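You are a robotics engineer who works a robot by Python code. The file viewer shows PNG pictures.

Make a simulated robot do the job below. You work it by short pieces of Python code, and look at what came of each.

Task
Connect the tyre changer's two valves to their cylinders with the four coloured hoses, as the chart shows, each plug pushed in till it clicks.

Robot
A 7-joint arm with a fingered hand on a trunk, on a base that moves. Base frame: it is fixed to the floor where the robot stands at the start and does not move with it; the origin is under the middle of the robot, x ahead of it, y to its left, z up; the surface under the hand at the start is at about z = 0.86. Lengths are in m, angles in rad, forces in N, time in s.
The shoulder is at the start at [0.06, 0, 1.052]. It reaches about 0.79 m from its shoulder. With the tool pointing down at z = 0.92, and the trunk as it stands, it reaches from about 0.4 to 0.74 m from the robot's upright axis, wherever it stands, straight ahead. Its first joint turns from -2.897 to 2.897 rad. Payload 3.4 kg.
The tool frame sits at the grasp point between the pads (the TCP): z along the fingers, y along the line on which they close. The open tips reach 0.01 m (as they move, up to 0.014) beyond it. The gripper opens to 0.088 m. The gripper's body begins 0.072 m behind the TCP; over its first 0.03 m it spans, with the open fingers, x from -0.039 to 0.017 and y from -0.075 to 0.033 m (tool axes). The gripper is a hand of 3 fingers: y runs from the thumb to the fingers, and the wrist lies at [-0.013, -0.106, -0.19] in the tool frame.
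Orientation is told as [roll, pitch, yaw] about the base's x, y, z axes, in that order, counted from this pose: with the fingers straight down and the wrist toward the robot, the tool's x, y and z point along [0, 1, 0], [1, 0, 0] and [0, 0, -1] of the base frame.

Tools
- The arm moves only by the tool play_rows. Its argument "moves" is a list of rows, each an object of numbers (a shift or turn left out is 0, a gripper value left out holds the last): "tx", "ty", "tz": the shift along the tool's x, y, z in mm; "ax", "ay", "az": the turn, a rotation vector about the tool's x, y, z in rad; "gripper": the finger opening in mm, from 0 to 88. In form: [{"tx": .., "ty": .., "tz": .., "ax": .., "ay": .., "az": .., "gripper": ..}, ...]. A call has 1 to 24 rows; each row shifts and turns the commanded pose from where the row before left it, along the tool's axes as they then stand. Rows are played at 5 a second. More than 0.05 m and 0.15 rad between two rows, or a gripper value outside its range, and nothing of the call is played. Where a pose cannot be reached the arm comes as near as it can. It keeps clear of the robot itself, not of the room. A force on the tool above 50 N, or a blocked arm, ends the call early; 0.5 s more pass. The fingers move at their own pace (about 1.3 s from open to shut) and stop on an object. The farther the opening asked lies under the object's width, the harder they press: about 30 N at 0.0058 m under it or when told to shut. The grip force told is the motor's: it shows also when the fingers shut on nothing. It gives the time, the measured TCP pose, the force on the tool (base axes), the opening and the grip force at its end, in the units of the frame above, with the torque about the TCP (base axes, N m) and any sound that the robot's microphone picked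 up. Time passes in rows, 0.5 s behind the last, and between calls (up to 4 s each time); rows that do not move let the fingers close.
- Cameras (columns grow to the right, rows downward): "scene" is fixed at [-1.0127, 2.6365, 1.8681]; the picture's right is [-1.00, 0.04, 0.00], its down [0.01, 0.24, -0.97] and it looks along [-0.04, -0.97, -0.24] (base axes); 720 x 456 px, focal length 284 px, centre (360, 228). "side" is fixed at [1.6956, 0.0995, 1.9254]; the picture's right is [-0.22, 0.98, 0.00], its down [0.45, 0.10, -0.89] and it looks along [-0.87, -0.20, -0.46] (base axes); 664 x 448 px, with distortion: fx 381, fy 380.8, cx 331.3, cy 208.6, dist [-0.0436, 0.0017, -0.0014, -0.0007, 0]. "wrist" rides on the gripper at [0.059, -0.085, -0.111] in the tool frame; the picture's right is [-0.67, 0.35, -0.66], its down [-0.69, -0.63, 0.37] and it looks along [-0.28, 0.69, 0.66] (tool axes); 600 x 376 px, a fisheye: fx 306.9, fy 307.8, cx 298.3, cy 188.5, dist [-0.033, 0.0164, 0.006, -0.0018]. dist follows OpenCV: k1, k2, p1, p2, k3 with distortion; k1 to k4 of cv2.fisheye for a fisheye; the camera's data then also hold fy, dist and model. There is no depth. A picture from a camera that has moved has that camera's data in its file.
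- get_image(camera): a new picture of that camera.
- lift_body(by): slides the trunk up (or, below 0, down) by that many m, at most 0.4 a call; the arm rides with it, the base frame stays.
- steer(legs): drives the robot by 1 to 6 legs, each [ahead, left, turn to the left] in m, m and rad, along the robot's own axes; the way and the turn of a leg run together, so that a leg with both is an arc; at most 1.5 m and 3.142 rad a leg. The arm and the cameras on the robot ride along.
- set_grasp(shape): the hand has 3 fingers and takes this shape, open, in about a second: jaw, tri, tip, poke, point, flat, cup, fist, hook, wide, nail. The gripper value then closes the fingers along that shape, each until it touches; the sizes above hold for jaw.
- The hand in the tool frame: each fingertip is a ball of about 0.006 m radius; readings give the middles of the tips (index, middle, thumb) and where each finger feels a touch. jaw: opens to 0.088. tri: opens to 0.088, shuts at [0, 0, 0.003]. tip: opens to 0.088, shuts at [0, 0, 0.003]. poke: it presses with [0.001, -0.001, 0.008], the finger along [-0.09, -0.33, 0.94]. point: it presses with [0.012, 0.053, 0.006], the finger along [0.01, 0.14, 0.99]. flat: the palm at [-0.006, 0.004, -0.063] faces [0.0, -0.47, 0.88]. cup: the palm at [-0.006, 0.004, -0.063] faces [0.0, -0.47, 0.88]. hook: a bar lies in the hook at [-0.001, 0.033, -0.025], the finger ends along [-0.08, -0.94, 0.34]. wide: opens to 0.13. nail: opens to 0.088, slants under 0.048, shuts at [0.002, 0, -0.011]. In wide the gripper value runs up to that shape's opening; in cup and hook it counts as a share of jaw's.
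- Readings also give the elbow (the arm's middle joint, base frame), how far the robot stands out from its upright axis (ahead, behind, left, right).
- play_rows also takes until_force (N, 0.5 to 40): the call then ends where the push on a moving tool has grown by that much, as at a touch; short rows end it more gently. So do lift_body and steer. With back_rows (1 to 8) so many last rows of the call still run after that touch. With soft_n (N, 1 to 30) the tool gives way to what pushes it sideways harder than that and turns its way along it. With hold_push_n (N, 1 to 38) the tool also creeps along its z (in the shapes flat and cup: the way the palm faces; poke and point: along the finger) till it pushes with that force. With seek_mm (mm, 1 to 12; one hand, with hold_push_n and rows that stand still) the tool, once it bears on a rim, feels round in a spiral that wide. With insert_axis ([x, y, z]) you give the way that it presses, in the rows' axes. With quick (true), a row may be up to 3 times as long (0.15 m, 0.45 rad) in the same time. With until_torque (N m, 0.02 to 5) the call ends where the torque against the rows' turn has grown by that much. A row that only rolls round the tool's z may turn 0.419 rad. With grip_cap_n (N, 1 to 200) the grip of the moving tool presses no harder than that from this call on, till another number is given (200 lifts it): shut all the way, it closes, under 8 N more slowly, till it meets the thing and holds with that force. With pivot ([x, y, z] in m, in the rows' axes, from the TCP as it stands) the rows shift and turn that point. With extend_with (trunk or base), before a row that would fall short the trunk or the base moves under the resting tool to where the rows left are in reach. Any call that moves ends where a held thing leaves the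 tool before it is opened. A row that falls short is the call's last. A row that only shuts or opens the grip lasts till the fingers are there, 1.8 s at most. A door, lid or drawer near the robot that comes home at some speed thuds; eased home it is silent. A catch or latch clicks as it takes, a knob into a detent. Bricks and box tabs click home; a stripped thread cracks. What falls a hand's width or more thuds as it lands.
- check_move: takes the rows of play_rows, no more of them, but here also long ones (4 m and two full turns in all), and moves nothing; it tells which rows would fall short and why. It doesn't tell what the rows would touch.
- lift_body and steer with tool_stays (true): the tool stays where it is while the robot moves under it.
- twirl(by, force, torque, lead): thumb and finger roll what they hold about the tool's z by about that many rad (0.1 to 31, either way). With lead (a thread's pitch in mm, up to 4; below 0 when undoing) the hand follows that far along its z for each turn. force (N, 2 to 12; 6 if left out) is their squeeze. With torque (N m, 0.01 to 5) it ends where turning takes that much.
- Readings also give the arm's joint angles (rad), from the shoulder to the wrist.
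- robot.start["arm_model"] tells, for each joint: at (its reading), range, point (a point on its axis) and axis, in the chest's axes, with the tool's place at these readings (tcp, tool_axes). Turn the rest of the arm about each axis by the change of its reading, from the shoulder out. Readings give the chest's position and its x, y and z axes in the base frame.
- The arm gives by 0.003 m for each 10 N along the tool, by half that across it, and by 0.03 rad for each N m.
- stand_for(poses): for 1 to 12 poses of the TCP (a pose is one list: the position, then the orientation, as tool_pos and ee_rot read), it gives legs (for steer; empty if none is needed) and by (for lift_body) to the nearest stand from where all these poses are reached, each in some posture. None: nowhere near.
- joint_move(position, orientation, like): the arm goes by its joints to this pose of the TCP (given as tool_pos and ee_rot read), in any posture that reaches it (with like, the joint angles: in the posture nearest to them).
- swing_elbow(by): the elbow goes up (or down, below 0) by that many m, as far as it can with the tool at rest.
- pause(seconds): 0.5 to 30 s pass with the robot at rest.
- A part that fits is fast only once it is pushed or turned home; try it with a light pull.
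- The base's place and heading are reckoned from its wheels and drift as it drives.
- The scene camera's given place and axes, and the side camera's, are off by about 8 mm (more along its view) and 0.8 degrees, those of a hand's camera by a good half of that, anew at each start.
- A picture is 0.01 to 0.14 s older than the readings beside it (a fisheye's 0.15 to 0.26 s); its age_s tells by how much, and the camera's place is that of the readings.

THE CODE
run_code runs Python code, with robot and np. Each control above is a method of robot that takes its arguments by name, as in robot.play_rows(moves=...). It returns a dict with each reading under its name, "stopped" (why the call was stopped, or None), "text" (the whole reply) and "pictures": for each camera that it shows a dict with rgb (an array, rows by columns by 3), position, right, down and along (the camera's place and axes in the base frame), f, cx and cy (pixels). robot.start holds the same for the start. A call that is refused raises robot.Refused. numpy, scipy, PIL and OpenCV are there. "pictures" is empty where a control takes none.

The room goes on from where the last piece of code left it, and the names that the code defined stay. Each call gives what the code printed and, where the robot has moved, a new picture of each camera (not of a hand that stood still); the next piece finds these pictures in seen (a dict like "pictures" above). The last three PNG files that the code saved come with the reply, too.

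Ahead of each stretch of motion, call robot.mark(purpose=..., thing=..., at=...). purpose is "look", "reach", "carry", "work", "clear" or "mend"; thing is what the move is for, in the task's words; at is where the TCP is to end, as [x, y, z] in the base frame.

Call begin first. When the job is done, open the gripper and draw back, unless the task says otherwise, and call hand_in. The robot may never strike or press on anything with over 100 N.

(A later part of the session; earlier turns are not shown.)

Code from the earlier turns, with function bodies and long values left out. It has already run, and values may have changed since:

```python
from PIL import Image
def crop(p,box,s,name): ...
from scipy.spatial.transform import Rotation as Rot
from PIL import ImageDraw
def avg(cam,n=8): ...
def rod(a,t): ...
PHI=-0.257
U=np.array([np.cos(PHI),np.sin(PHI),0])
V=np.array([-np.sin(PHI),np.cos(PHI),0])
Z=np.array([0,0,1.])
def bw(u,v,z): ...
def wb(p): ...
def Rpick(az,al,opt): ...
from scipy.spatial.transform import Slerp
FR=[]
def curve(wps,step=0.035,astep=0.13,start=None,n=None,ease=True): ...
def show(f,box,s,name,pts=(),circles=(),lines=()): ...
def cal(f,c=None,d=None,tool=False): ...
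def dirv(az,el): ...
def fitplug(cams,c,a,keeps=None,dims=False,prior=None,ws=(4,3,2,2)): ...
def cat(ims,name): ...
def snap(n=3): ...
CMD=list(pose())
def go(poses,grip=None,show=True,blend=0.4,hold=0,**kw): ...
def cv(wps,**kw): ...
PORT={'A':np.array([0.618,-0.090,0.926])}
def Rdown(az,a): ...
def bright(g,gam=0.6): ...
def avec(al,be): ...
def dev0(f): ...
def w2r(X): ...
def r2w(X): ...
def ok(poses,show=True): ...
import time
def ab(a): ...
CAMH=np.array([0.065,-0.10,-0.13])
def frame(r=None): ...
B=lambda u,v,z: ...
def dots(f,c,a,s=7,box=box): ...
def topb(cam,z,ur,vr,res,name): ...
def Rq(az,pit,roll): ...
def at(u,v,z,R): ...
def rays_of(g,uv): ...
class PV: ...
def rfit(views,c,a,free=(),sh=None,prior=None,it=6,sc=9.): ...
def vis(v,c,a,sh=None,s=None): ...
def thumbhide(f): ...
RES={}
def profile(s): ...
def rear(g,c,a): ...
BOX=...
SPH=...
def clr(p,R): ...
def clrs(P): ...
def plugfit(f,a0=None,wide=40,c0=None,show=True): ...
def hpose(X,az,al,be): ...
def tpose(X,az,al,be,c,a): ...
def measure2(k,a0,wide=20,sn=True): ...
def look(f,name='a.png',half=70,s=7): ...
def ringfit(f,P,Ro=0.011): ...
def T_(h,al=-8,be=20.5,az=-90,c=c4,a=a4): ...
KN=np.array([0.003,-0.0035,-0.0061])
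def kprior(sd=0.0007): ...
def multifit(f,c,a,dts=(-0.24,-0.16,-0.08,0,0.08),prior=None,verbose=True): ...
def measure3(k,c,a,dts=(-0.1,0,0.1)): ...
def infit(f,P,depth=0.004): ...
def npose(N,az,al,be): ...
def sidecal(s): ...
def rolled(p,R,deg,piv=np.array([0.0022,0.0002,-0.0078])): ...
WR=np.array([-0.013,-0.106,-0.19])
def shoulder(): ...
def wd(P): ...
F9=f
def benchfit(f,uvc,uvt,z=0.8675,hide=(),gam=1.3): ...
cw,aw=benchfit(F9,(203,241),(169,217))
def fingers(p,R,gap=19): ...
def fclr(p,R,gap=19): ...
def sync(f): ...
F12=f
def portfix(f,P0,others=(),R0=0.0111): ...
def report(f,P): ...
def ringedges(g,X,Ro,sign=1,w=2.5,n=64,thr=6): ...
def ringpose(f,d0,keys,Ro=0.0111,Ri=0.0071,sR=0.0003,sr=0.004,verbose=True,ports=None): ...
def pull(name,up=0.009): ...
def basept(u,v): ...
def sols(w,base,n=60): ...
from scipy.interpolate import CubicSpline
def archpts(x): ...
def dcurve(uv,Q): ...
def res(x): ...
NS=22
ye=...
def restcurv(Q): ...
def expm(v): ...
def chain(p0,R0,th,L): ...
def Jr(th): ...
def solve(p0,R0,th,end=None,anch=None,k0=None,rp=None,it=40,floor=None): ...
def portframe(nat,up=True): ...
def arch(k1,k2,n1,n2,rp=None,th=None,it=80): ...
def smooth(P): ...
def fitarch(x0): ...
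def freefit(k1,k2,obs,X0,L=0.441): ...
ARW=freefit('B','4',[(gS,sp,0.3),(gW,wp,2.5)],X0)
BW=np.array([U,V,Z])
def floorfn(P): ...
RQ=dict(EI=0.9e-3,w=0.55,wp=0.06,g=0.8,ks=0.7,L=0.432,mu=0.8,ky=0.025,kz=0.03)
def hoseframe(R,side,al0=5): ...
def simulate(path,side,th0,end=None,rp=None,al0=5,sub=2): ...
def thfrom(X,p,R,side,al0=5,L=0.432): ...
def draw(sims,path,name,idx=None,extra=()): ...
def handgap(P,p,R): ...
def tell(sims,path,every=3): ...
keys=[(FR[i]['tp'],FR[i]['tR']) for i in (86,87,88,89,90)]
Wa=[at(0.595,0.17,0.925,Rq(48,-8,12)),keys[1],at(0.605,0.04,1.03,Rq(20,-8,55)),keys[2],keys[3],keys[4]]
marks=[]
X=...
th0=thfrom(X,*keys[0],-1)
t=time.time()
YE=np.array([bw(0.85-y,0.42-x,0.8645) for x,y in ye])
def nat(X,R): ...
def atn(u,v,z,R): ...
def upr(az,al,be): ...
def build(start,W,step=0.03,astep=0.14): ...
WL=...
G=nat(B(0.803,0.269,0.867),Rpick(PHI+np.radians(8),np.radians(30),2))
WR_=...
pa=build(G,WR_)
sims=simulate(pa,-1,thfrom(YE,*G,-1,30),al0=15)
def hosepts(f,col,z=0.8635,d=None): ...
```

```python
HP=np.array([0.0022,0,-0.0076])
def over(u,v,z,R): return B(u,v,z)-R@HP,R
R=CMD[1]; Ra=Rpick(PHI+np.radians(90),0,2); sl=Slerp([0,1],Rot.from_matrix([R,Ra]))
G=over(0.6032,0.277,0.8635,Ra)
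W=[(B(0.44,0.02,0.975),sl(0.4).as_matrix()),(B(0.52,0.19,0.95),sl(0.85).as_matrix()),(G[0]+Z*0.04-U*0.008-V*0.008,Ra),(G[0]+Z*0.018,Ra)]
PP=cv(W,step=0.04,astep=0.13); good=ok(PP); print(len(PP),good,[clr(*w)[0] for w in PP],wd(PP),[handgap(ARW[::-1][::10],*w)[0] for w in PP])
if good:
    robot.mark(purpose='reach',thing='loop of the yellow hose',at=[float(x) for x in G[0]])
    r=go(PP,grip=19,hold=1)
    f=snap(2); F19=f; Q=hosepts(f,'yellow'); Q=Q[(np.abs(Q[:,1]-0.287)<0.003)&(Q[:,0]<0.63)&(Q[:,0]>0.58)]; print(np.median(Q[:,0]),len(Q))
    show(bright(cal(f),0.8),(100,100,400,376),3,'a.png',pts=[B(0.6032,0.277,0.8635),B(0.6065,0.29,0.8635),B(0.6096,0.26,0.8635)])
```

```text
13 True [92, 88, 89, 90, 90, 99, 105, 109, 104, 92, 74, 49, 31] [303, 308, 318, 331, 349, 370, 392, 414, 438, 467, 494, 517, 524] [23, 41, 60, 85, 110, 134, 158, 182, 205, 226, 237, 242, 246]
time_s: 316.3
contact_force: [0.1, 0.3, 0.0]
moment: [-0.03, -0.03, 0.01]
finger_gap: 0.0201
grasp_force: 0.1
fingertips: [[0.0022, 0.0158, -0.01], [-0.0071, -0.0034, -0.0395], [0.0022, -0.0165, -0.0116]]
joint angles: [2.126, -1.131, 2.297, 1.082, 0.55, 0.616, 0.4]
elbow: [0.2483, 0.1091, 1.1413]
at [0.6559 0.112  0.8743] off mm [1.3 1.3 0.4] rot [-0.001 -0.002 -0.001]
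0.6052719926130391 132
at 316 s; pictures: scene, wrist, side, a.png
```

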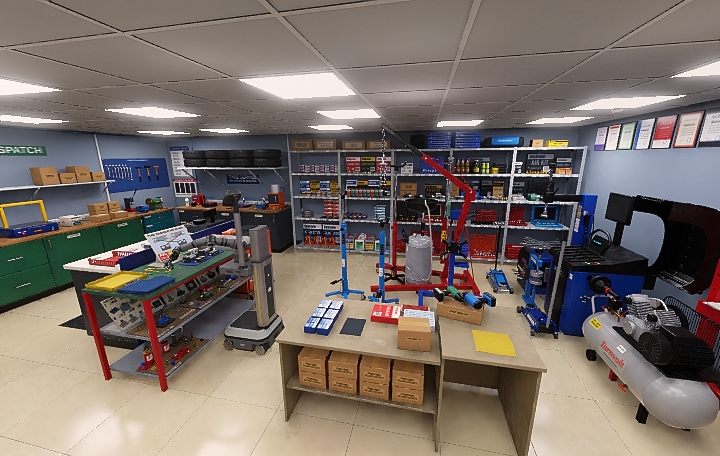

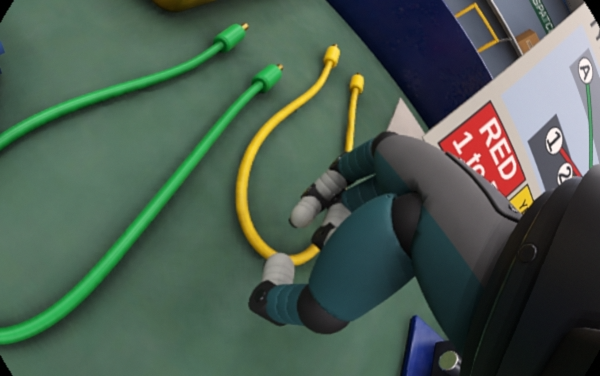

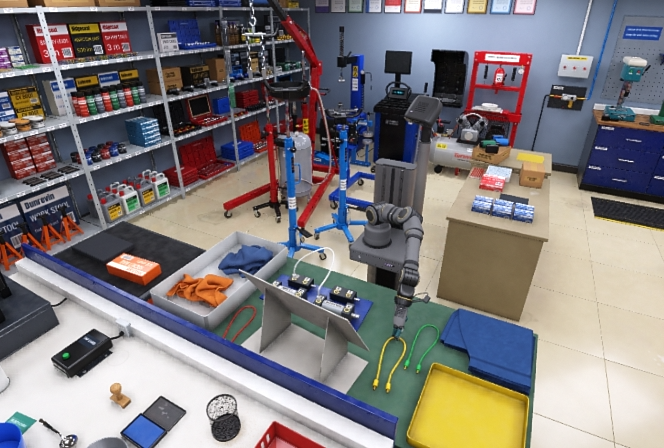

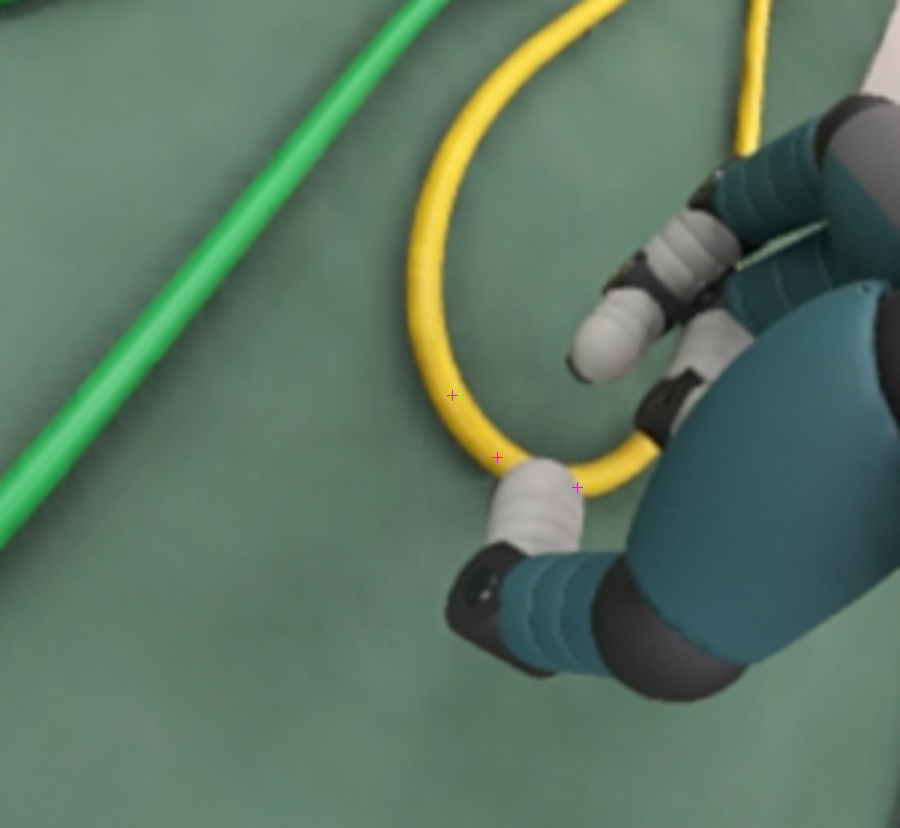

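```python
r=go(cv([(G[0]-Z*0.001,G[1])],step=0.007,ease=False),until_force=3,show=False); print(r['stopped'],r['contact_force'])
p,R=CMD
r=go([(p,R)],grip=0,grip_cap_n=6,hold_push_n=2,hold=0,show=False); print(r['finger_gap'],r['grasp_force'],r['contact_force'],r['fingertips'])
p,R=CMD
Rb_=Rpick(PHI+np.radians(108),0,2); E=over(0.40,0.175,0.868,Rb_)
PP=cv([(p+Z*0.005-U*0.012-V*0.003,R),over(0.5,0.232,0.87,Rpick(PHI+np.radians(102),0,2)),E],step=0.028,astep=0.1); good=ok(PP); print(len(PP),good,wd(PP))
if good:
    robot.mark(purpose='carry',thing='yellow hose, drawn within reach',at=[float(x) for x in E[0]])
    r=go(PP,hold=0)
    f=snap(2); F20=f
    topb(cal(f,d=dev0(f)),0.865,(0.35,0.75),(0.05,0.42),0.0005,'a.png')
```

```text
at [0.6546 0.1101 0.8554] off mm [ 0.1 -0.6  0.5] rot [-0.003 -0.002 -0.002]
None [-0.3, 0.2, 0.3]
at [0.6548 0.1099 0.8558] off mm [ 0.3 -0.6  0.7] rot [-0.001 -0.002 -0.002]
0.0003 6.2 [1.0, -0.6, 2.3] [[0.0029, 0.0054, -0.0098], [-0.0077, -0.0037, -0.0416], [0.0023, -0.0098, -0.0117]]
10 True [513, 486, 459, 432, 405, 379, 354, 328, 302, 289]
time_s: 322.4
contact_force: [0.0, -0.1, 0.1]
moment: [0.01, 0.02, 0.02]
finger_gap: 0.0
grasp_force: 6.2
fingertips: [[0.0029, 0.0054, -0.0098], [-0.0079, -0.0012, -0.0494], [0.0023, -0.0098, -0.0117]]
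joint angles: [1.477, -0.559, 1.984, 2.346, 1.927, 0.279, -1.433]
elbow: [0.11, 0.0977, 1.2674]
at [0.432  0.0641 0.8607] off mm [-0.6 -0.4  0.3] rot [ 0.003 -0.    -0.   ]
at 322 s; pictures: scene, wrist, side, a.png
```

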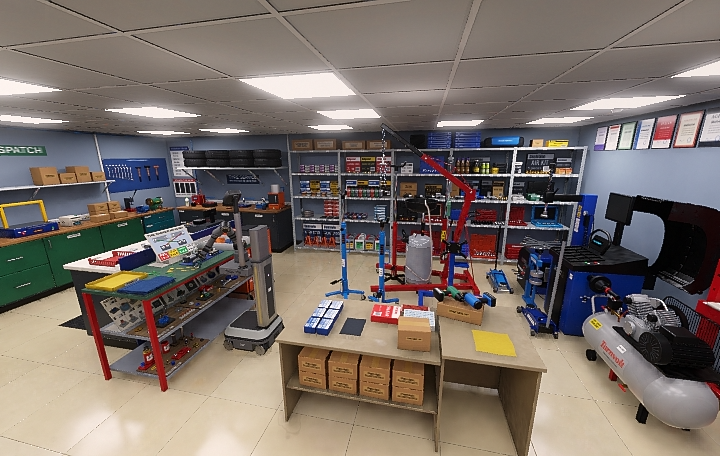

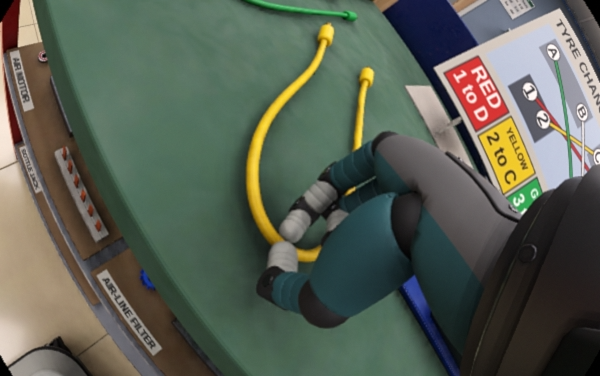

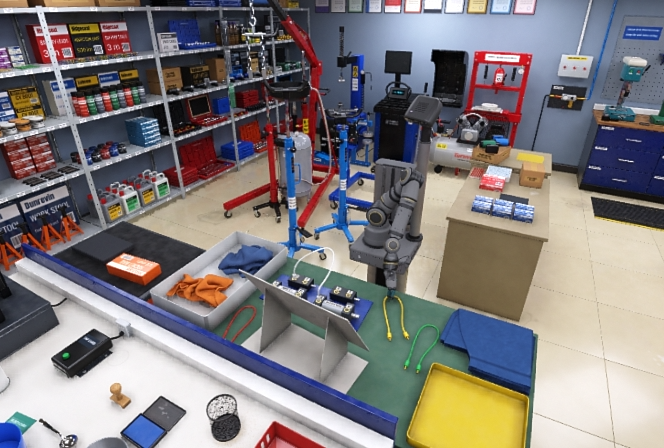

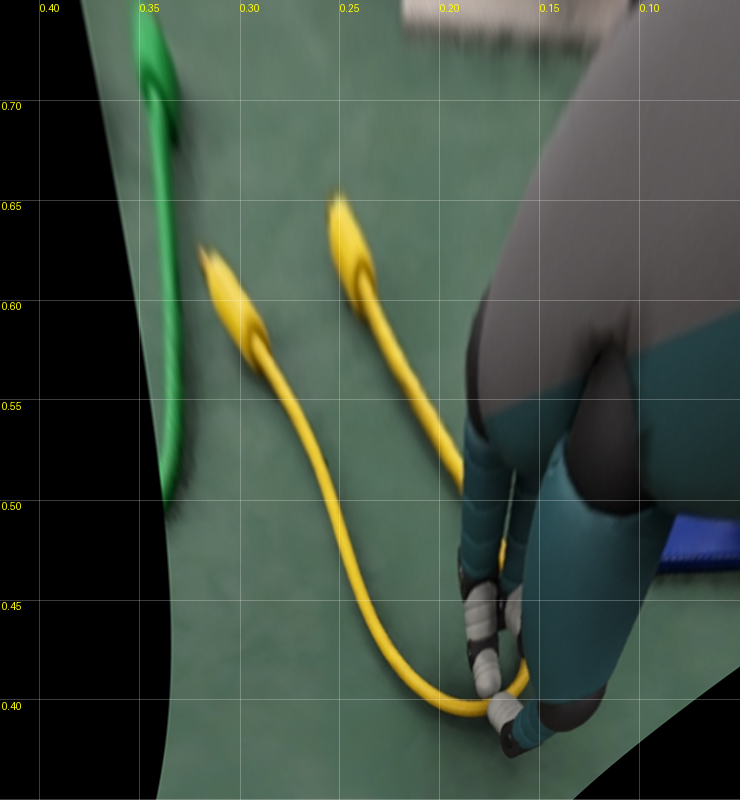

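```python
HS=[(np.array(x),r) for n,L in SPH.items() for x,r in L]+[(np.array((0.02,-0.10,-0.15)),0.018),(np.array((0.002,-0.02,-0.018)),0.009),(np.array((0.003,0.016,-0.02)),0.008),(np.array((-0.008,0.01,-0.05)),0.013),(np.array((-0.013,-0.14,-0.24)),0.045)]
def simulate(path,side,th0,end=None,rp=None,al0=5,sub=3,others=()):
    rp=rp or RQ; th=th0.copy(); out=[]; Pprev=None; k0=np.array([rp['g']*rp['EI']/0.02,rp['ky'],rp['kz']]); fine=[path[0]]
    for (pa,Ra),(pb,Rb2) in zip(path[:-1],path[1:]):
        sl=Slerp([0,1],Rot.from_matrix([Ra,Rb2])); fine+=[(pa+(pb-pa)*t,sl(t).as_matrix()) for t in np.arange(1,sub+1)/sub]
    for j,(p,R) in enumerate(fine):
        p0=r2w(p+R@KN); R0=hoseframe(R,side,al0); C=np.array([r2w(p+R@x) for x,r in HS]); RR=np.array([r for x,r in HS])
        def fl(P):
            pen,nrm=floorfn(P); D=P[:,None]-C[None]; n=np.linalg.norm(D,axis=2); pp=RR[None]+0.005-n; pp[:2]=-1; k=pp.argmax(1); i=np.arange(len(P)); m=pp[i,k]>pen
            pen[m]=pp[i,k][m]; nrm[m]=(D[i,k]/n[i,k][:,None])[m]; return pen,nrm
        if Pprev is None: Pprev=chain(p0,R0,th,rp['L'])[0]
        pen,_=floorfn(Pprev); wl=rp['w']*rp['L']/NS
        an={i:(Pprev[i],rp['mu']*max(300*pen[i],0.3*wl)) for i in np.nonzero(pen>-0.0005)[0] if i>0}
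        th,P,Rs=solve(p0,R0,th,end=end,anch=an,k0=k0,rp=rp,it=40,floor=fl); Pprev=P
        if j%sub==0: out.append((P,ab(R.T@(-Rs[0][:,0])),th.copy()))
    return out
RQ.update(ky=0.04,kz=0.045)
YE=np.array([bw(u,v,0.8645) for u,v in ((0.597,0.235),(0.55,0.21),(0.5,0.185),(0.46,0.167),(0.425,0.158),(0.40,0.172),(0.397,0.195),(0.415,0.222),(0.45,0.24),(0.50,0.255),(0.545,0.272),(0.58,0.293))]); YE[[0,-1],2]=0.867
G=nat(B(0.597,0.235,0.867),Rpick(PHI+np.radians(24),np.radians(18),2))
for nm,fin,mid in (('a.png',-95,(0.56,0.10)),('b.png',-65,(0.56,0.10))):
    b_=fin+90
    WR_=[(G[0]+Z*0.02-U*0.003,G[1]),atn(0.585,0.2,0.94,Rq(25,-15,28)),atn(0.57,0.14,1.0,Rq((25+b_)/2,5,58)),atn(0.545,0.06,1.025,Rq(b_,50,80)),atn(0.52,0.0,1.0,upr(fin,8,15)),atn(0.518,-0.024,0.955,upr(fin,10,18))]
    pa=build(G,WR_); sims=simulate(pa,-1,thfrom(YE,*G,-1,18),al0=10); tell(sims,pa); draw(sims,pa,nm,extra=[ARW])
G=nat(B(0.574,0.288,0.867),Rpick(PHI+np.radians(36),np.radians(10),2))
WL=[(G[0]+Z*0.02-U*0.003,G[1]),atn(0.56,0.27,0.94,Rq(35,-8,22)),atn(0.52,0.22,1.0,Rq(25,15,48)),atn(0.47,0.15,1.035,Rq(10,55,72)),atn(0.44,0.06,1.02,upr(-92,5,10)),atn(0.48,-0.01,0.985,upr(-98,15,0)),atn(0.518,-0.024,0.955,upr(-100,20,-8))]
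pa=build(G,WL); sims=simulate(pa,1,thfrom(YE[::-1],*G,1,10),al0=10); tell(sims,pa); draw(sims,pa,'c.png',extra=[ARW])
```

```text
0:(8,-2|19t) 3:(3,-2|48t) 6:(3,6|44t) 9:(4,14|38t) 12:(6,22|31t) 15:(15,27|22t) 18:(26,25|9b) 21:(29,26|0c) 24:(28,24|0c)
free plug [0.544 0.24  0.867] bearing 48 el -1
0:(8,-2|19t) 3:(3,-2|48t) 6:(4,8|42t) 9:(7,17|34t) 12:(12,25|25t) 15:(25,27|14b) 18:(32,28|0c) 21:(33,29|0b) 24:(24,26|0b)
free plug [0.539 0.222 0.867] bearing 56 el -0
0:(8,-1|43t) 3:(1,2|46t) 6:(-3,5|46t) 9:(-10,9|46t) 12:(-20,14|46t) 15:(-29,7|53t) 18:(-27,-13|60f) 21:(-27,-20|55f) 24:(-13,15|40t)
free plug [0.639 0.133 0.868] bearing 29 el -3
at 322 s; pictures: a.png, b.png, c.png
```

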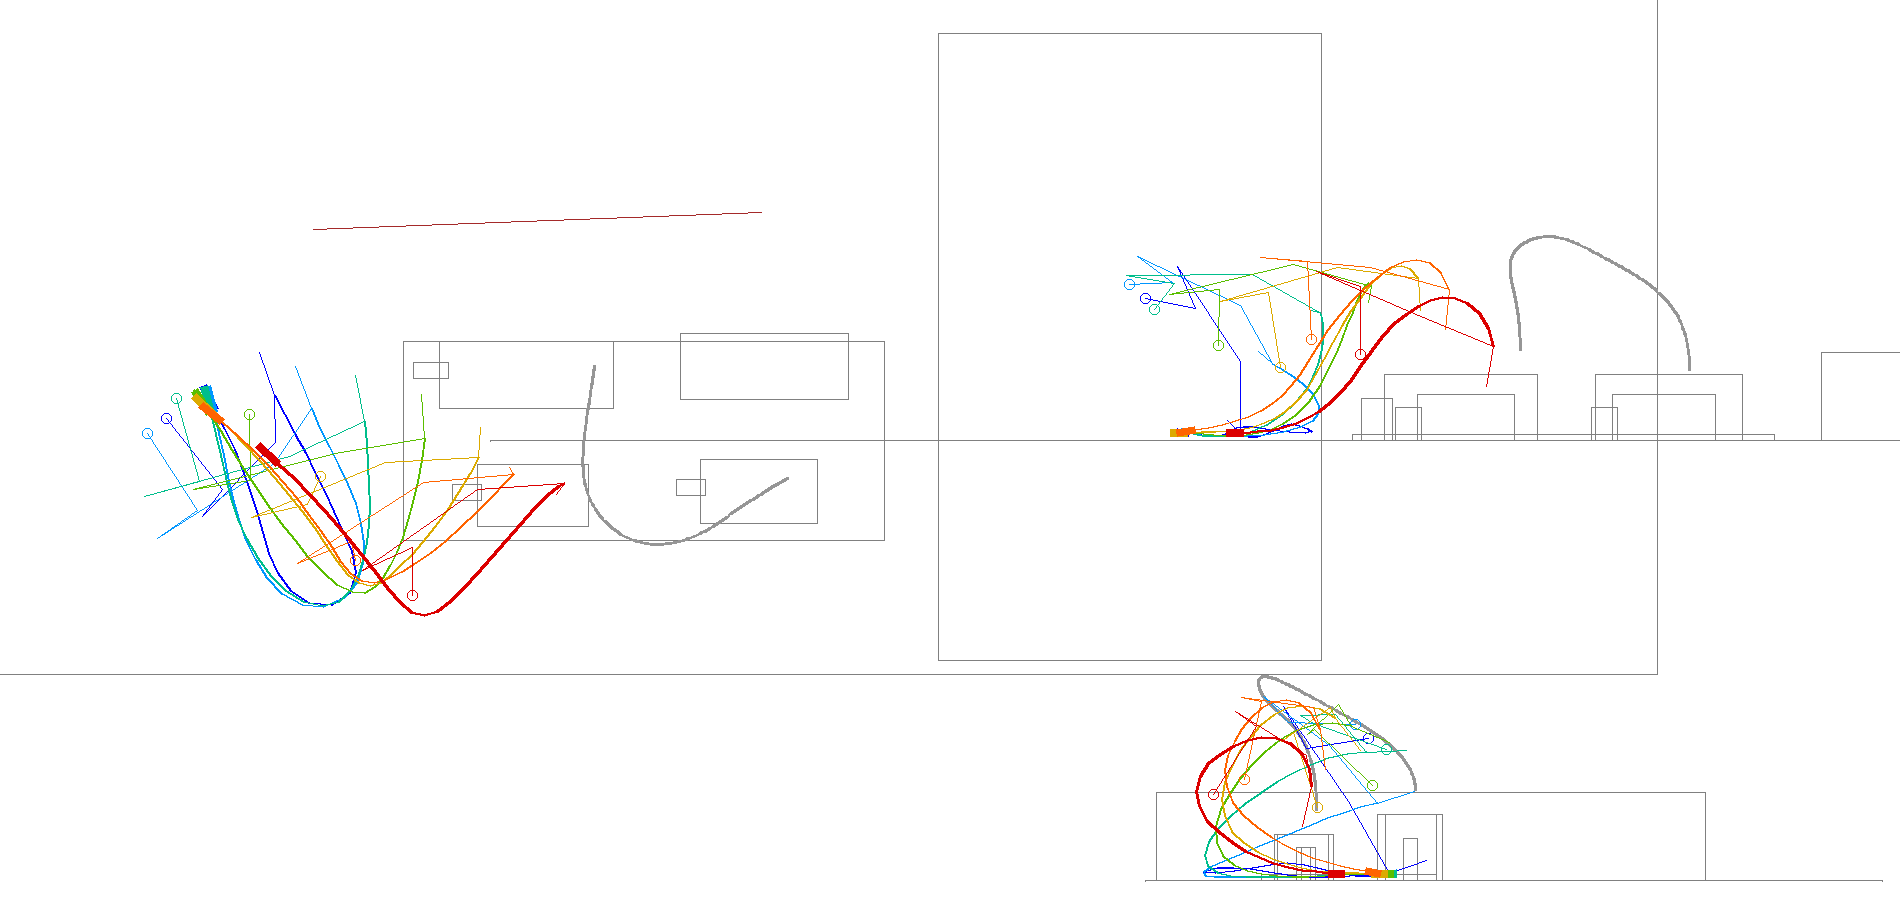

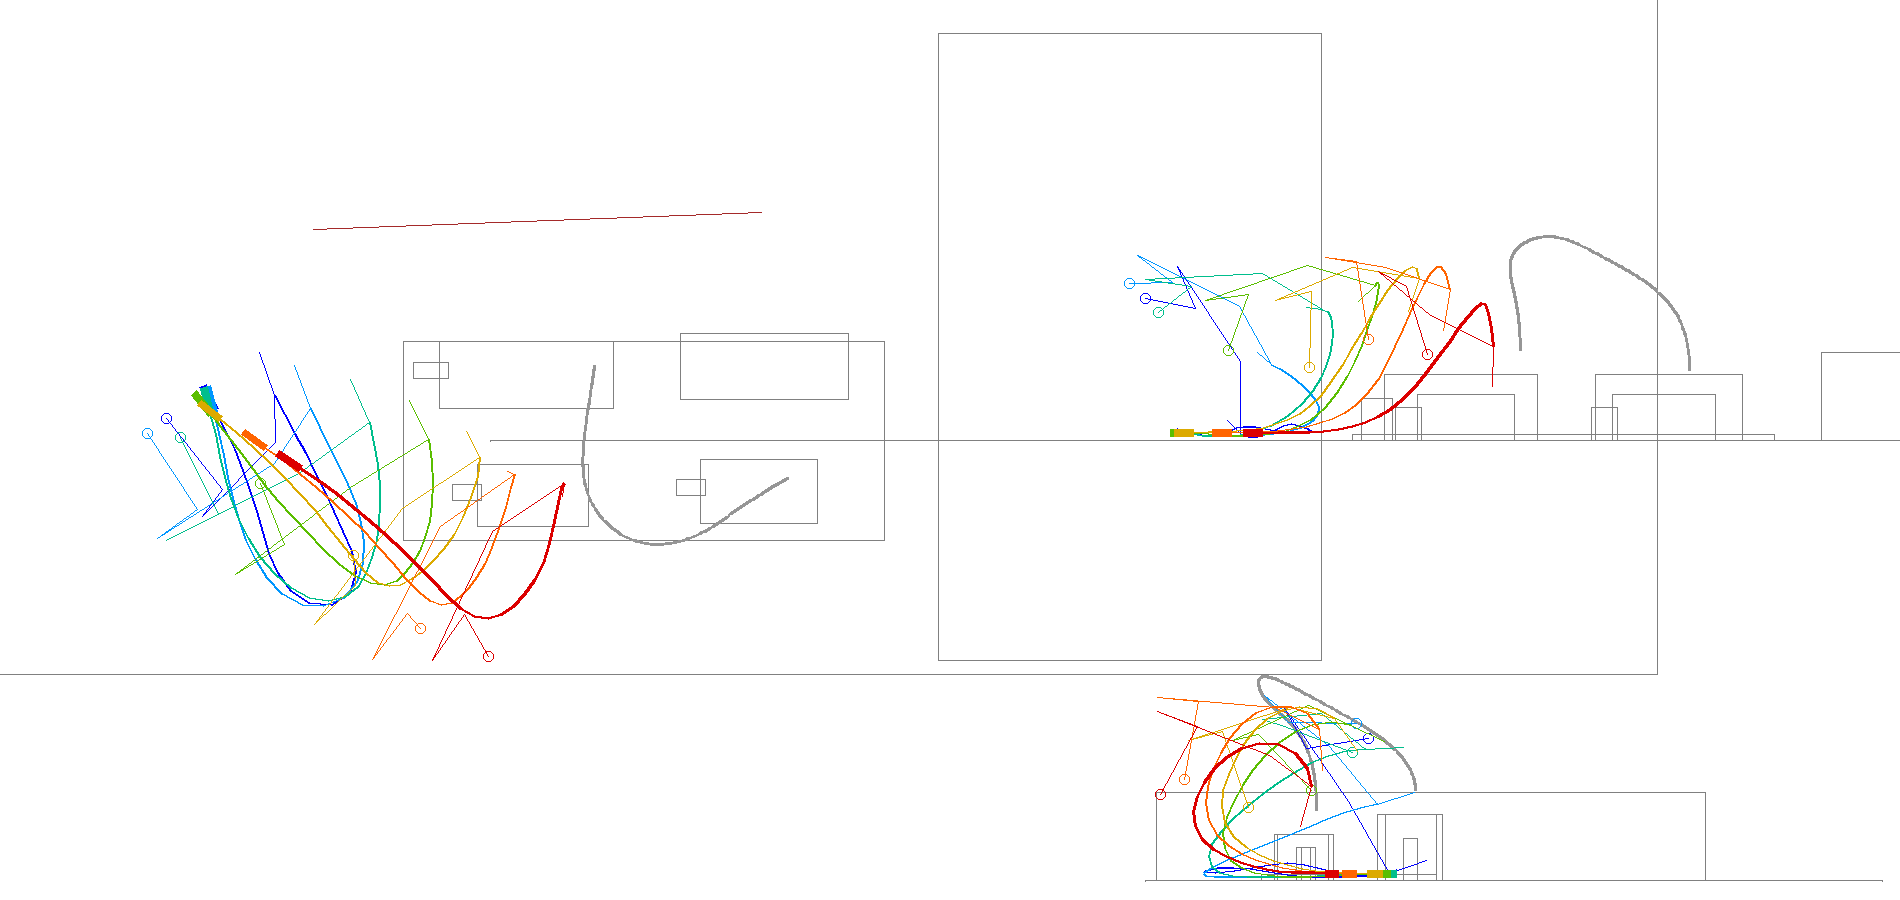

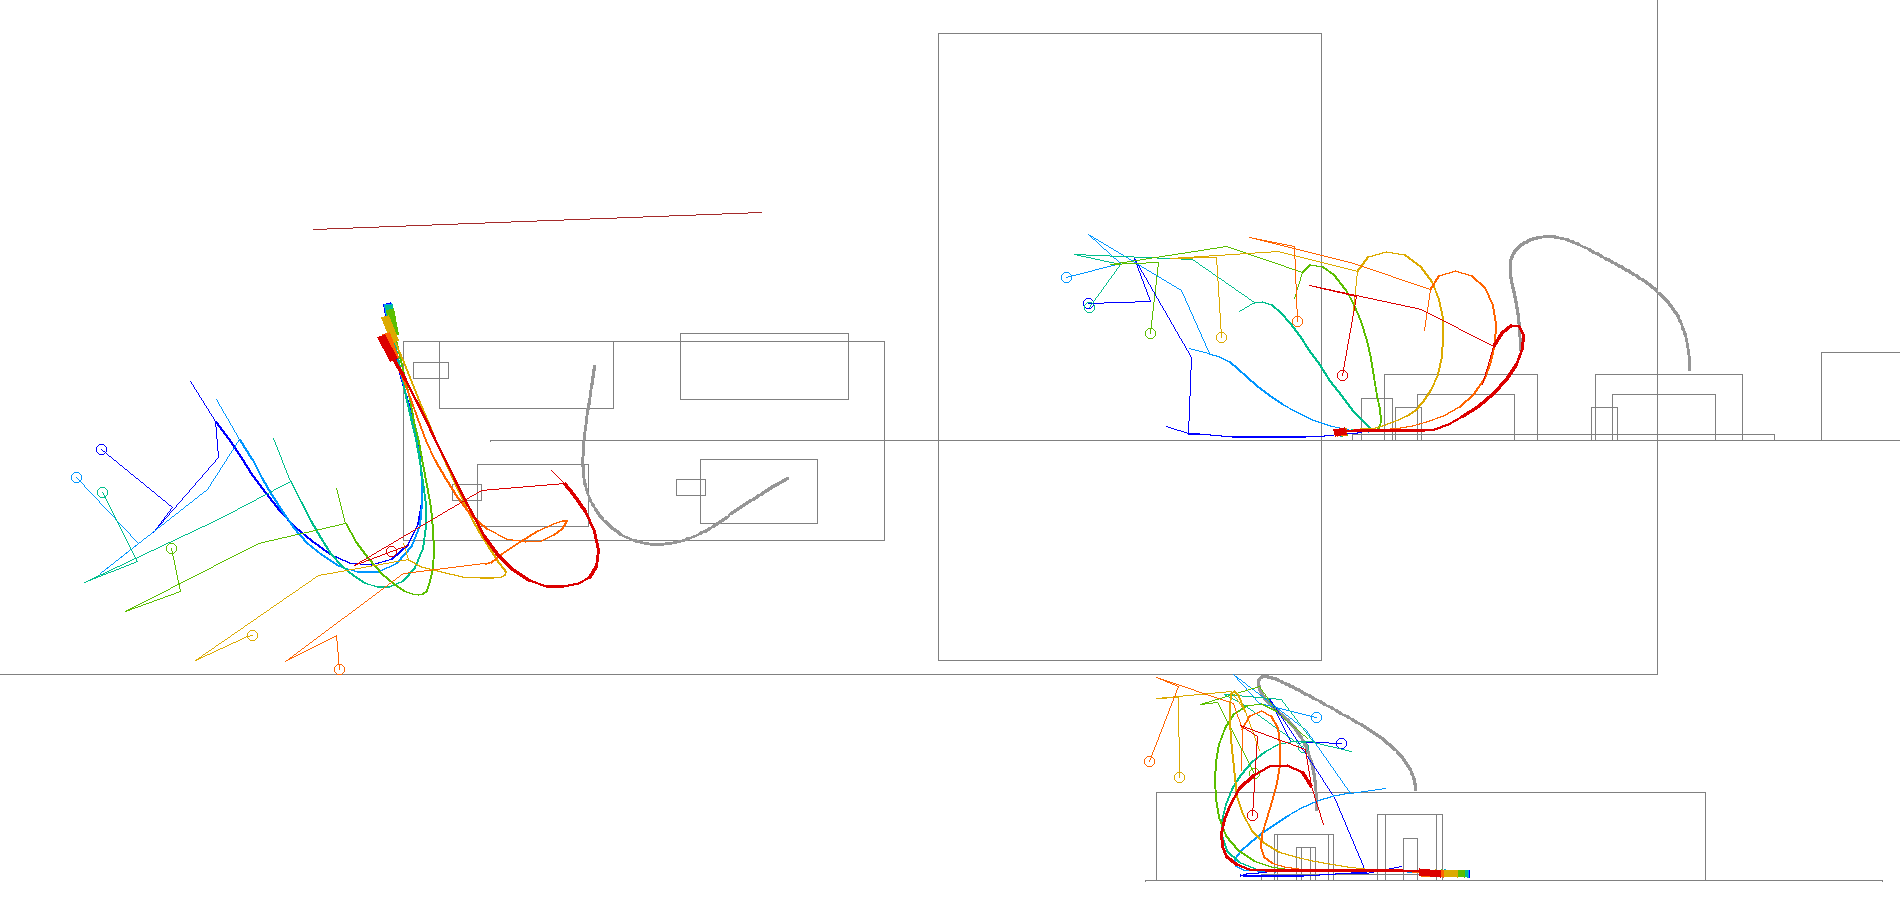

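```python
cy,ay=benchfit(F20,(367,76),(366,66)) if False else (B(0.617,0.243,0.867),dirv(PHI+np.radians(23),0))
def leanpose(c,a,lean=16,roll=0,back=0.0212,zh=-0.0086):
    az=np.arctan2(a[1],a[0]); R=Rpick(az,np.arcsin(a[2])+np.radians(lean),2)@rod(np.array([1.,0,0]),-np.radians(roll)); return c-a*back-R@np.array([0.0025,0.0,zh]),R
G=leanpose(cy,ay); p,R=CMD; sl=Slerp([0,1],Rot.from_matrix([R,G[1]]))
p0=p-Z*0.003
PP=curve([(p0+Z*0.022+U*0.003,R),(B(0.5,0.195,0.915),sl(0.55).as_matrix()),(G[0]+Z*0.03-U*0.003,G[1])],start=(p0,R),step=0.03,astep=0.13); good=ok([(p0,R)]+PP); print(len(PP),good,[clr(*w)[0] for w in PP],wd(PP))
if good:
    robot.mark(purpose='clear',thing='loop of the yellow hose',at=[float(x) for x in p0+Z*0.02])
    r=go([(p0,R)],grip=19,show=False,blend=0)
    robot.mark(purpose='reach',thing='yellow hose behind its plug',at=[float(x) for x in G[0]])
    r=go(PP,grip=19,hold=1)
    f=snap(2); F21=f; Image.fromarray(f['rgb']).resize((1200,752),Image.LANCZOS).save('w.png')
```

```text
14 True [29, 44, 52, 59, 64, 67, 70, 70, 69, 67, 62, 56, 49, 44] [290, 295, 305, 319, 337, 358, 379, 401, 424, 448, 475, 503, 532, 547]
at [0.4311 0.0634 0.8568] off mm [-1.2 -1.  -0.7] rot [ 0.001 -0.001  0.003]
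time_s: 326.9
contact_force: [0.2, 0.1, 0.1]
moment: [0.03, 0.02, -0.02]
finger_gap: 0.0201
grasp_force: 0.0
fingertips: [[0.0016, 0.0154, -0.0109], [-0.0085, -0.0038, -0.0387], [0.0018, -0.017, -0.0123]]
joint angles: [2.019, -1.438, 1.778, 0.867, 0.686, 1.218, 1.682]
elbow: [0.2458, 0.131, 1.0787]
at [0.6338 0.0757 0.8862] off mm [-1.9  1.6 -1.8] rot [ 0.002  0.002 -0.002]
at 327 s; pictures: scene, wrist, side, w.png
```

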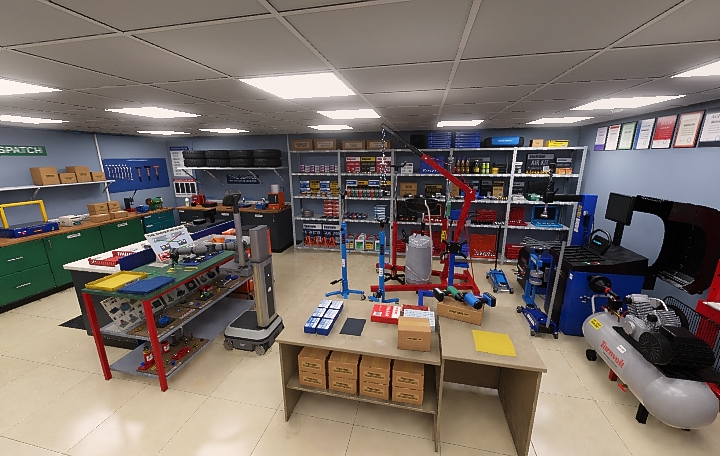

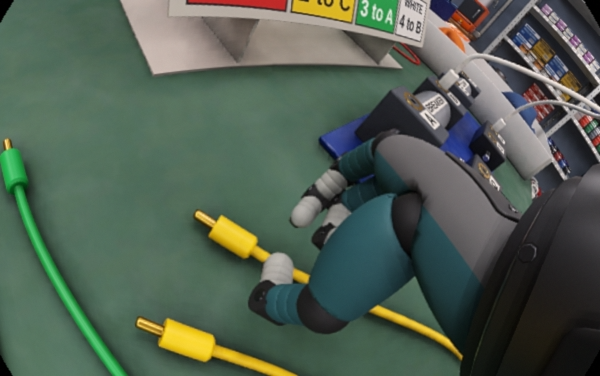

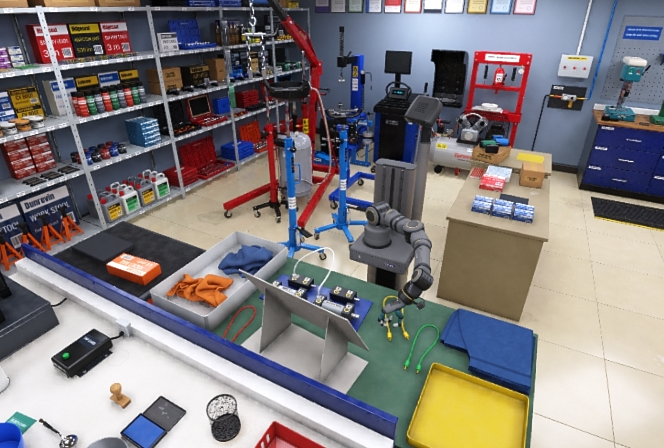

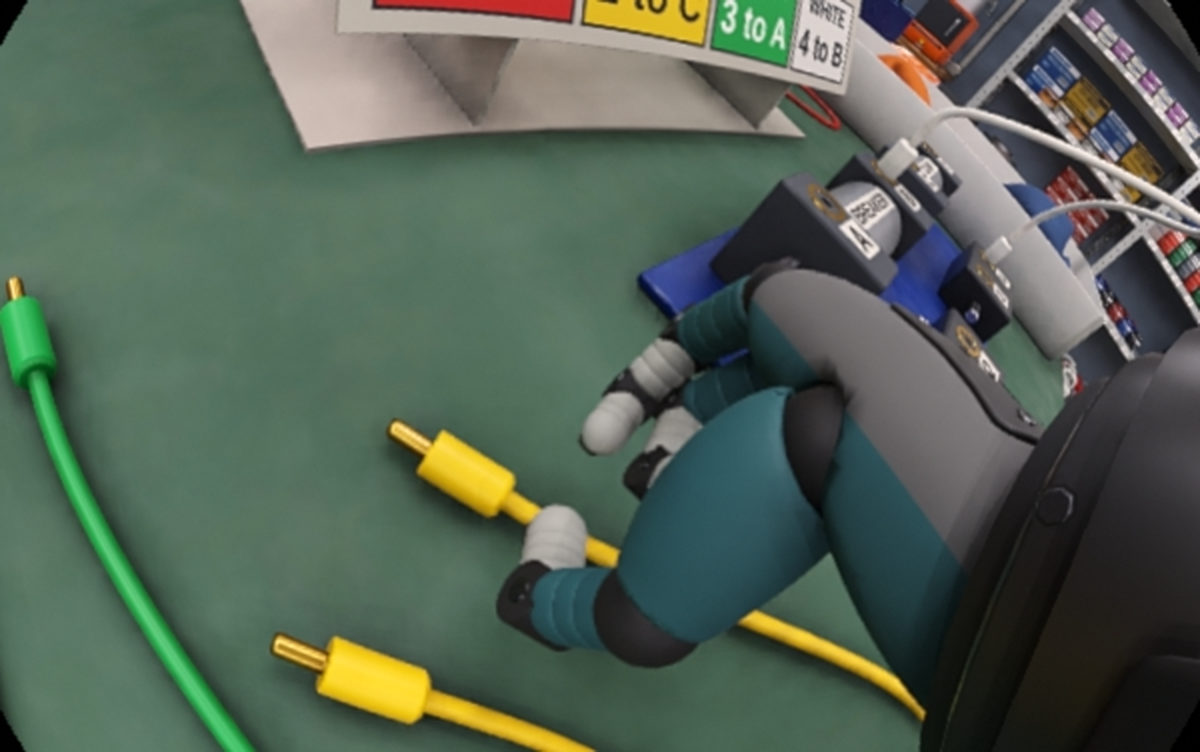

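```python
cy,ay=benchfit(F21,(233,237),(197,214)); cat(vis(F21['v'],cy,ay),'b.png')
def settle_on(f,c,a,lean=16,roll=0,zh=-0.0086,back=0.0212):
    sync(f); G=leanpose(c,a,lean,roll,back,zh); h=CMD[0][2]-G[0][2]
    PP=cv([(G[0]+Z*h*0.4,G[1]),G],step=0.01,astep=0.06); print('rows',len(PP),'clear',min(fclr(*w) for w in PP),clrs(PP))
    r=go(PP,until_force=3,show=False); print(r['stopped'],r['contact_force'])
    f2=snap(2); g=cal(f2,tool=True); cc=G[1].T@(c-G[0]); aa=G[1].T@a
    cc,aa,_=fitplug([bright(g,0.8)],cc,aa,ws=(6,4,2,2))
    for k in range(2):
        v=PV(g,cc,aa,hide=rear(g,cc,aa),sig=0.6,gam=1.3); cc,aa,sh,sd,rms=rfit([v],cc,aa,it=5)
    print(np.round(cc*1000,1),ab(aa),'at nails',np.round((cc+aa*(0.0025-cc[0])/aa[0])*1000,1),'rms %.1f'%rms); f2['plug']=(cc,aa)
    dots(f2,cc,aa,6,(190,140,360,310)).save('a.png'); return f2
F22=settle_on(F21,cy,ay)
```

```text
fit n [57] rms px 0.28 sd mm/mrad [ 0.1  0.2  0.3 10.2 17.3]
plug [0.6124 0.2441 0.8687] bearing 25.0 el 0.4 rms 3.4
rows 4 clear (np.float64(79.1), 'plate') (16, 'thumb', 'bench')
at [0.6365 0.0737 0.8589] off mm [ 1.9 -1.2 -0.6] rot [-0.003  0.001  0.004]
None [0.6, -0.2, 0.6]
fit n [57] rms px 0.31 sd mm/mrad [ 0.1  0.3  0.4 11.2 16.7]
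[21.4 -0.5 -2.2] [17.2  1.2] at nails [ 2.5 -0.9 -8. ] rms 3.3
at 329 s; pictures: scene, wrist, side, b.png, a.png
```

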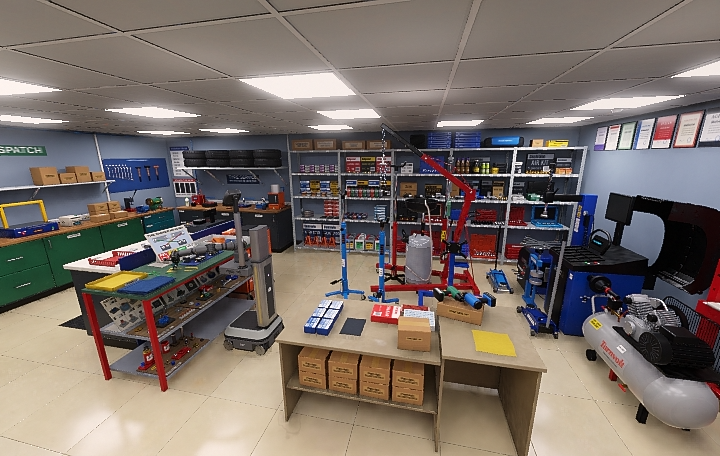

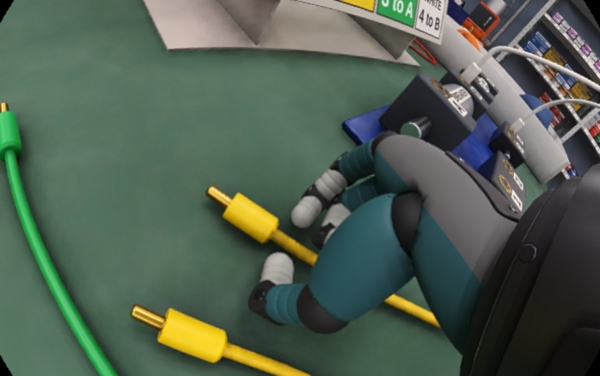

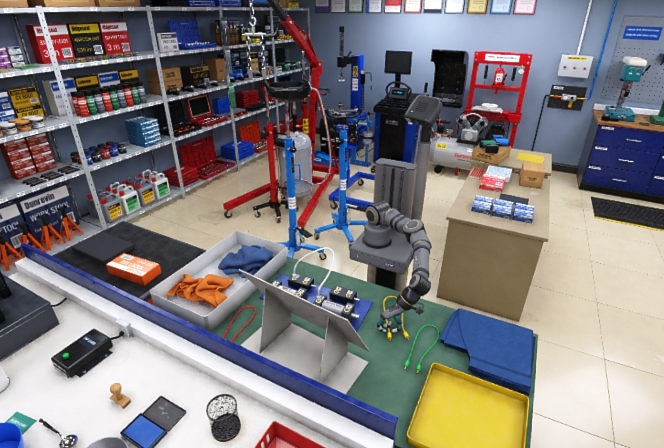

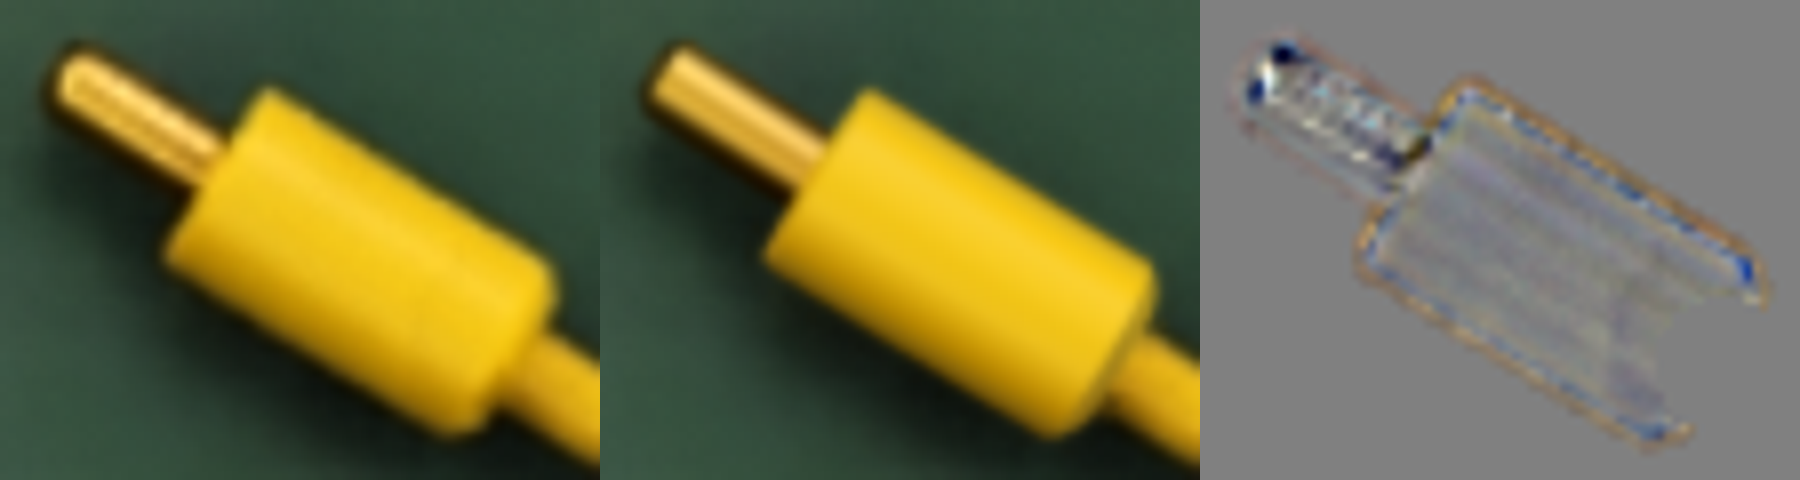

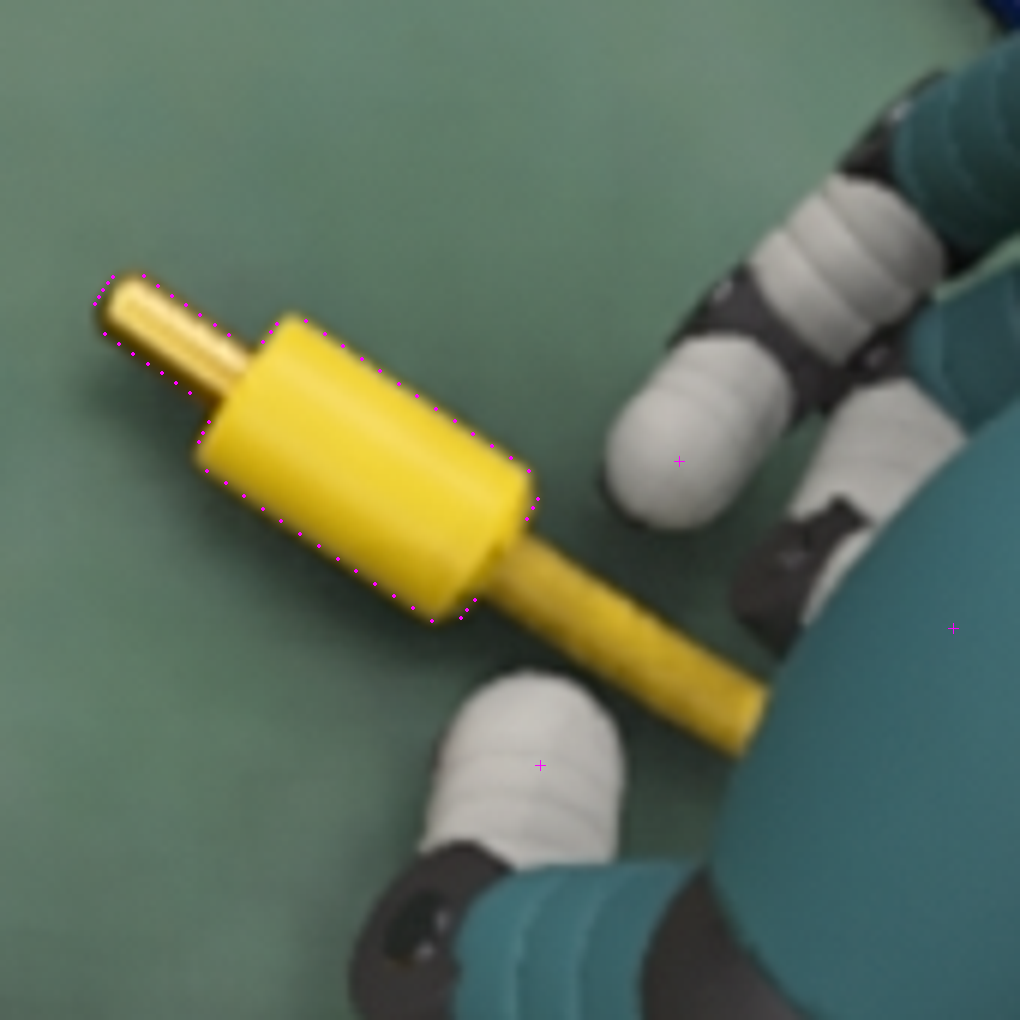

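```python
CW=[0.15]
YCC=np.array([[0.299,0.587,0.114],[-0.169,-0.331,0.5],[0.5,-0.419,-0.081]])
_res0=PV.res
def _res(s,c,a,sh,coef=None,full=False):
    o=_res0(s,c,a,sh,coef,full); T=(YCC*np.array([1.7,CW[0]*1.7,CW[0]*1.7])[:,None]).T
    return (o[0],o[1]) if full else o@T
PV.res=_res
for cwt in (1.0,0.3,0.0):
  CW[0]=cwt; out=[]
  for gam in (1.0,1.3):
    for f,(cc,aa) in ((F21,(F21['tR'].T@(cy-F21['tp']),F21['tR'].T@ay)),(F22,F22['plug']),(FR[84],(FR[84]['tR'].T@(RES[84][1]-FR[84]['tp']),FR[84]['tR'].T@RES[84][2])),(F9,(F9['tR'].T@(cw-F9['tp']),F9['tR'].T@aw))):
        g=cal(f,tool=True); v=PV(g,cc,aa,hide=rear(g,cc,aa),sig=0.6,gam=gam); cc,aa,sh,sd,rms=rfit([v],cc,aa,it=7); out.append('%.1f/%.1f'%((f['tp']+f['tR']@cc)[2]*1000,np.degrees(np.arcsin((f['tR']@aa)[2]))))
        if f is F22: out.append(str(np.round((cc+aa*(0.0025-cc[0])/aa[0])*1000,1)[1:]))
    out.append('|')
  print(cwt,*out)
```

```text
1.0 869.3/0.1 868.0/-1.4 [-1.8 -9.3] 867.8/1.9 868.3/-4.2 | 868.8/0.4 867.0/-0.7 [-0.9 -8. ] 867.4/1.8 867.8/-4.4 |
0.3 868.3/0.0 867.0/-0.7 [-0.9 -8. ] 867.7/1.9 868.3/-4.2 | 868.0/-0.3 866.8/-0.5 [-0.7 -7.6] 867.4/1.8 867.8/-4.4 |
0.0 868.2/-0.1 866.9/-0.5 [-0.8 -7.8] 867.7/1.8 868.3/-4.4 | 867.8/-0.4 866.7/-0.3 [-0.5 -7.4] 867.4/1.7 867.8/-4.4 |
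at 329 s; pictures: none, as the robot has not moved
```

```python
CW[0]=0.2
p,R=CMD; p1=p-Z*0.0006
WY=[(p1+Z*0.018-U*0.002,R),atn(0.582,0.2,0.94,Rq(24,-15,28)),atn(0.57,0.14,1.0,Rq(10,5,58)),atn(0.545,0.07,1.022,Rq(-6,50,80)),atn(0.522,0.01,1.0,upr(-97,10,15)),atn(0.518,-0.015,0.978,upr(-98,14,17))]
PP=curve(WY,start=(p1,R),step=0.028,astep=0.13); good=ok(PP); print(len(PP),good,[clr(*w)[0] for w in PP],max(wd(PP)))
def nip(p1,R,cap=8):
    r=go([(p1,R)],grip=0,grip_cap_n=cap,hold=1,blend=0,show=False); print('gap',r['finger_gap'],'grip',r['grasp_force'],r['fingertips']); return frame()
if good:
    F23=nip(p1,R)
    robot.mark(purpose='carry',thing='yellow hose plug to port 2',at=[float(x) for x in w2r(PORT['2'])+Z*0.035])
    r=go(PP[:8],show=False,blend=0); F24=frame()
    if not r['stopped'] and r['grasp_force']>2.5: r=go(PP[8:],hold=1)
    f=snap(2); F25=f; s=avg('side',4)
    crop(s,(280,230,460,350),6,'s.png'); Image.fromarray(bright(f,0.7)['rgb']).resize((1200,752),Image.LANCZOS).save('w.png')
    cat([crop(bright(x,0.8),(180,140,340,300),5,'t.jpg') for x in (F23,F24)],'a.png')
```

```text
would fall short: row 7, 8, 9, 10, 11, 12, 13 (row 7: joint 2, 3 at its end (1 is at the shoulder); short by 0.006 m and 0.052 rad; another posture of the arm reaches the last pose; with extend_with the robot looks for a place from which the rows are in reach)
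27 False [28, 46, 57, 66, 74, 84, 94, 103, 107, 100, 94, 87, 80, 72, 65, 57, 50, 50, 56, 64, 73, 81, 79, 73, 66, 55, 48] 589
at 329 s; pictures: scene, wrist, side
```

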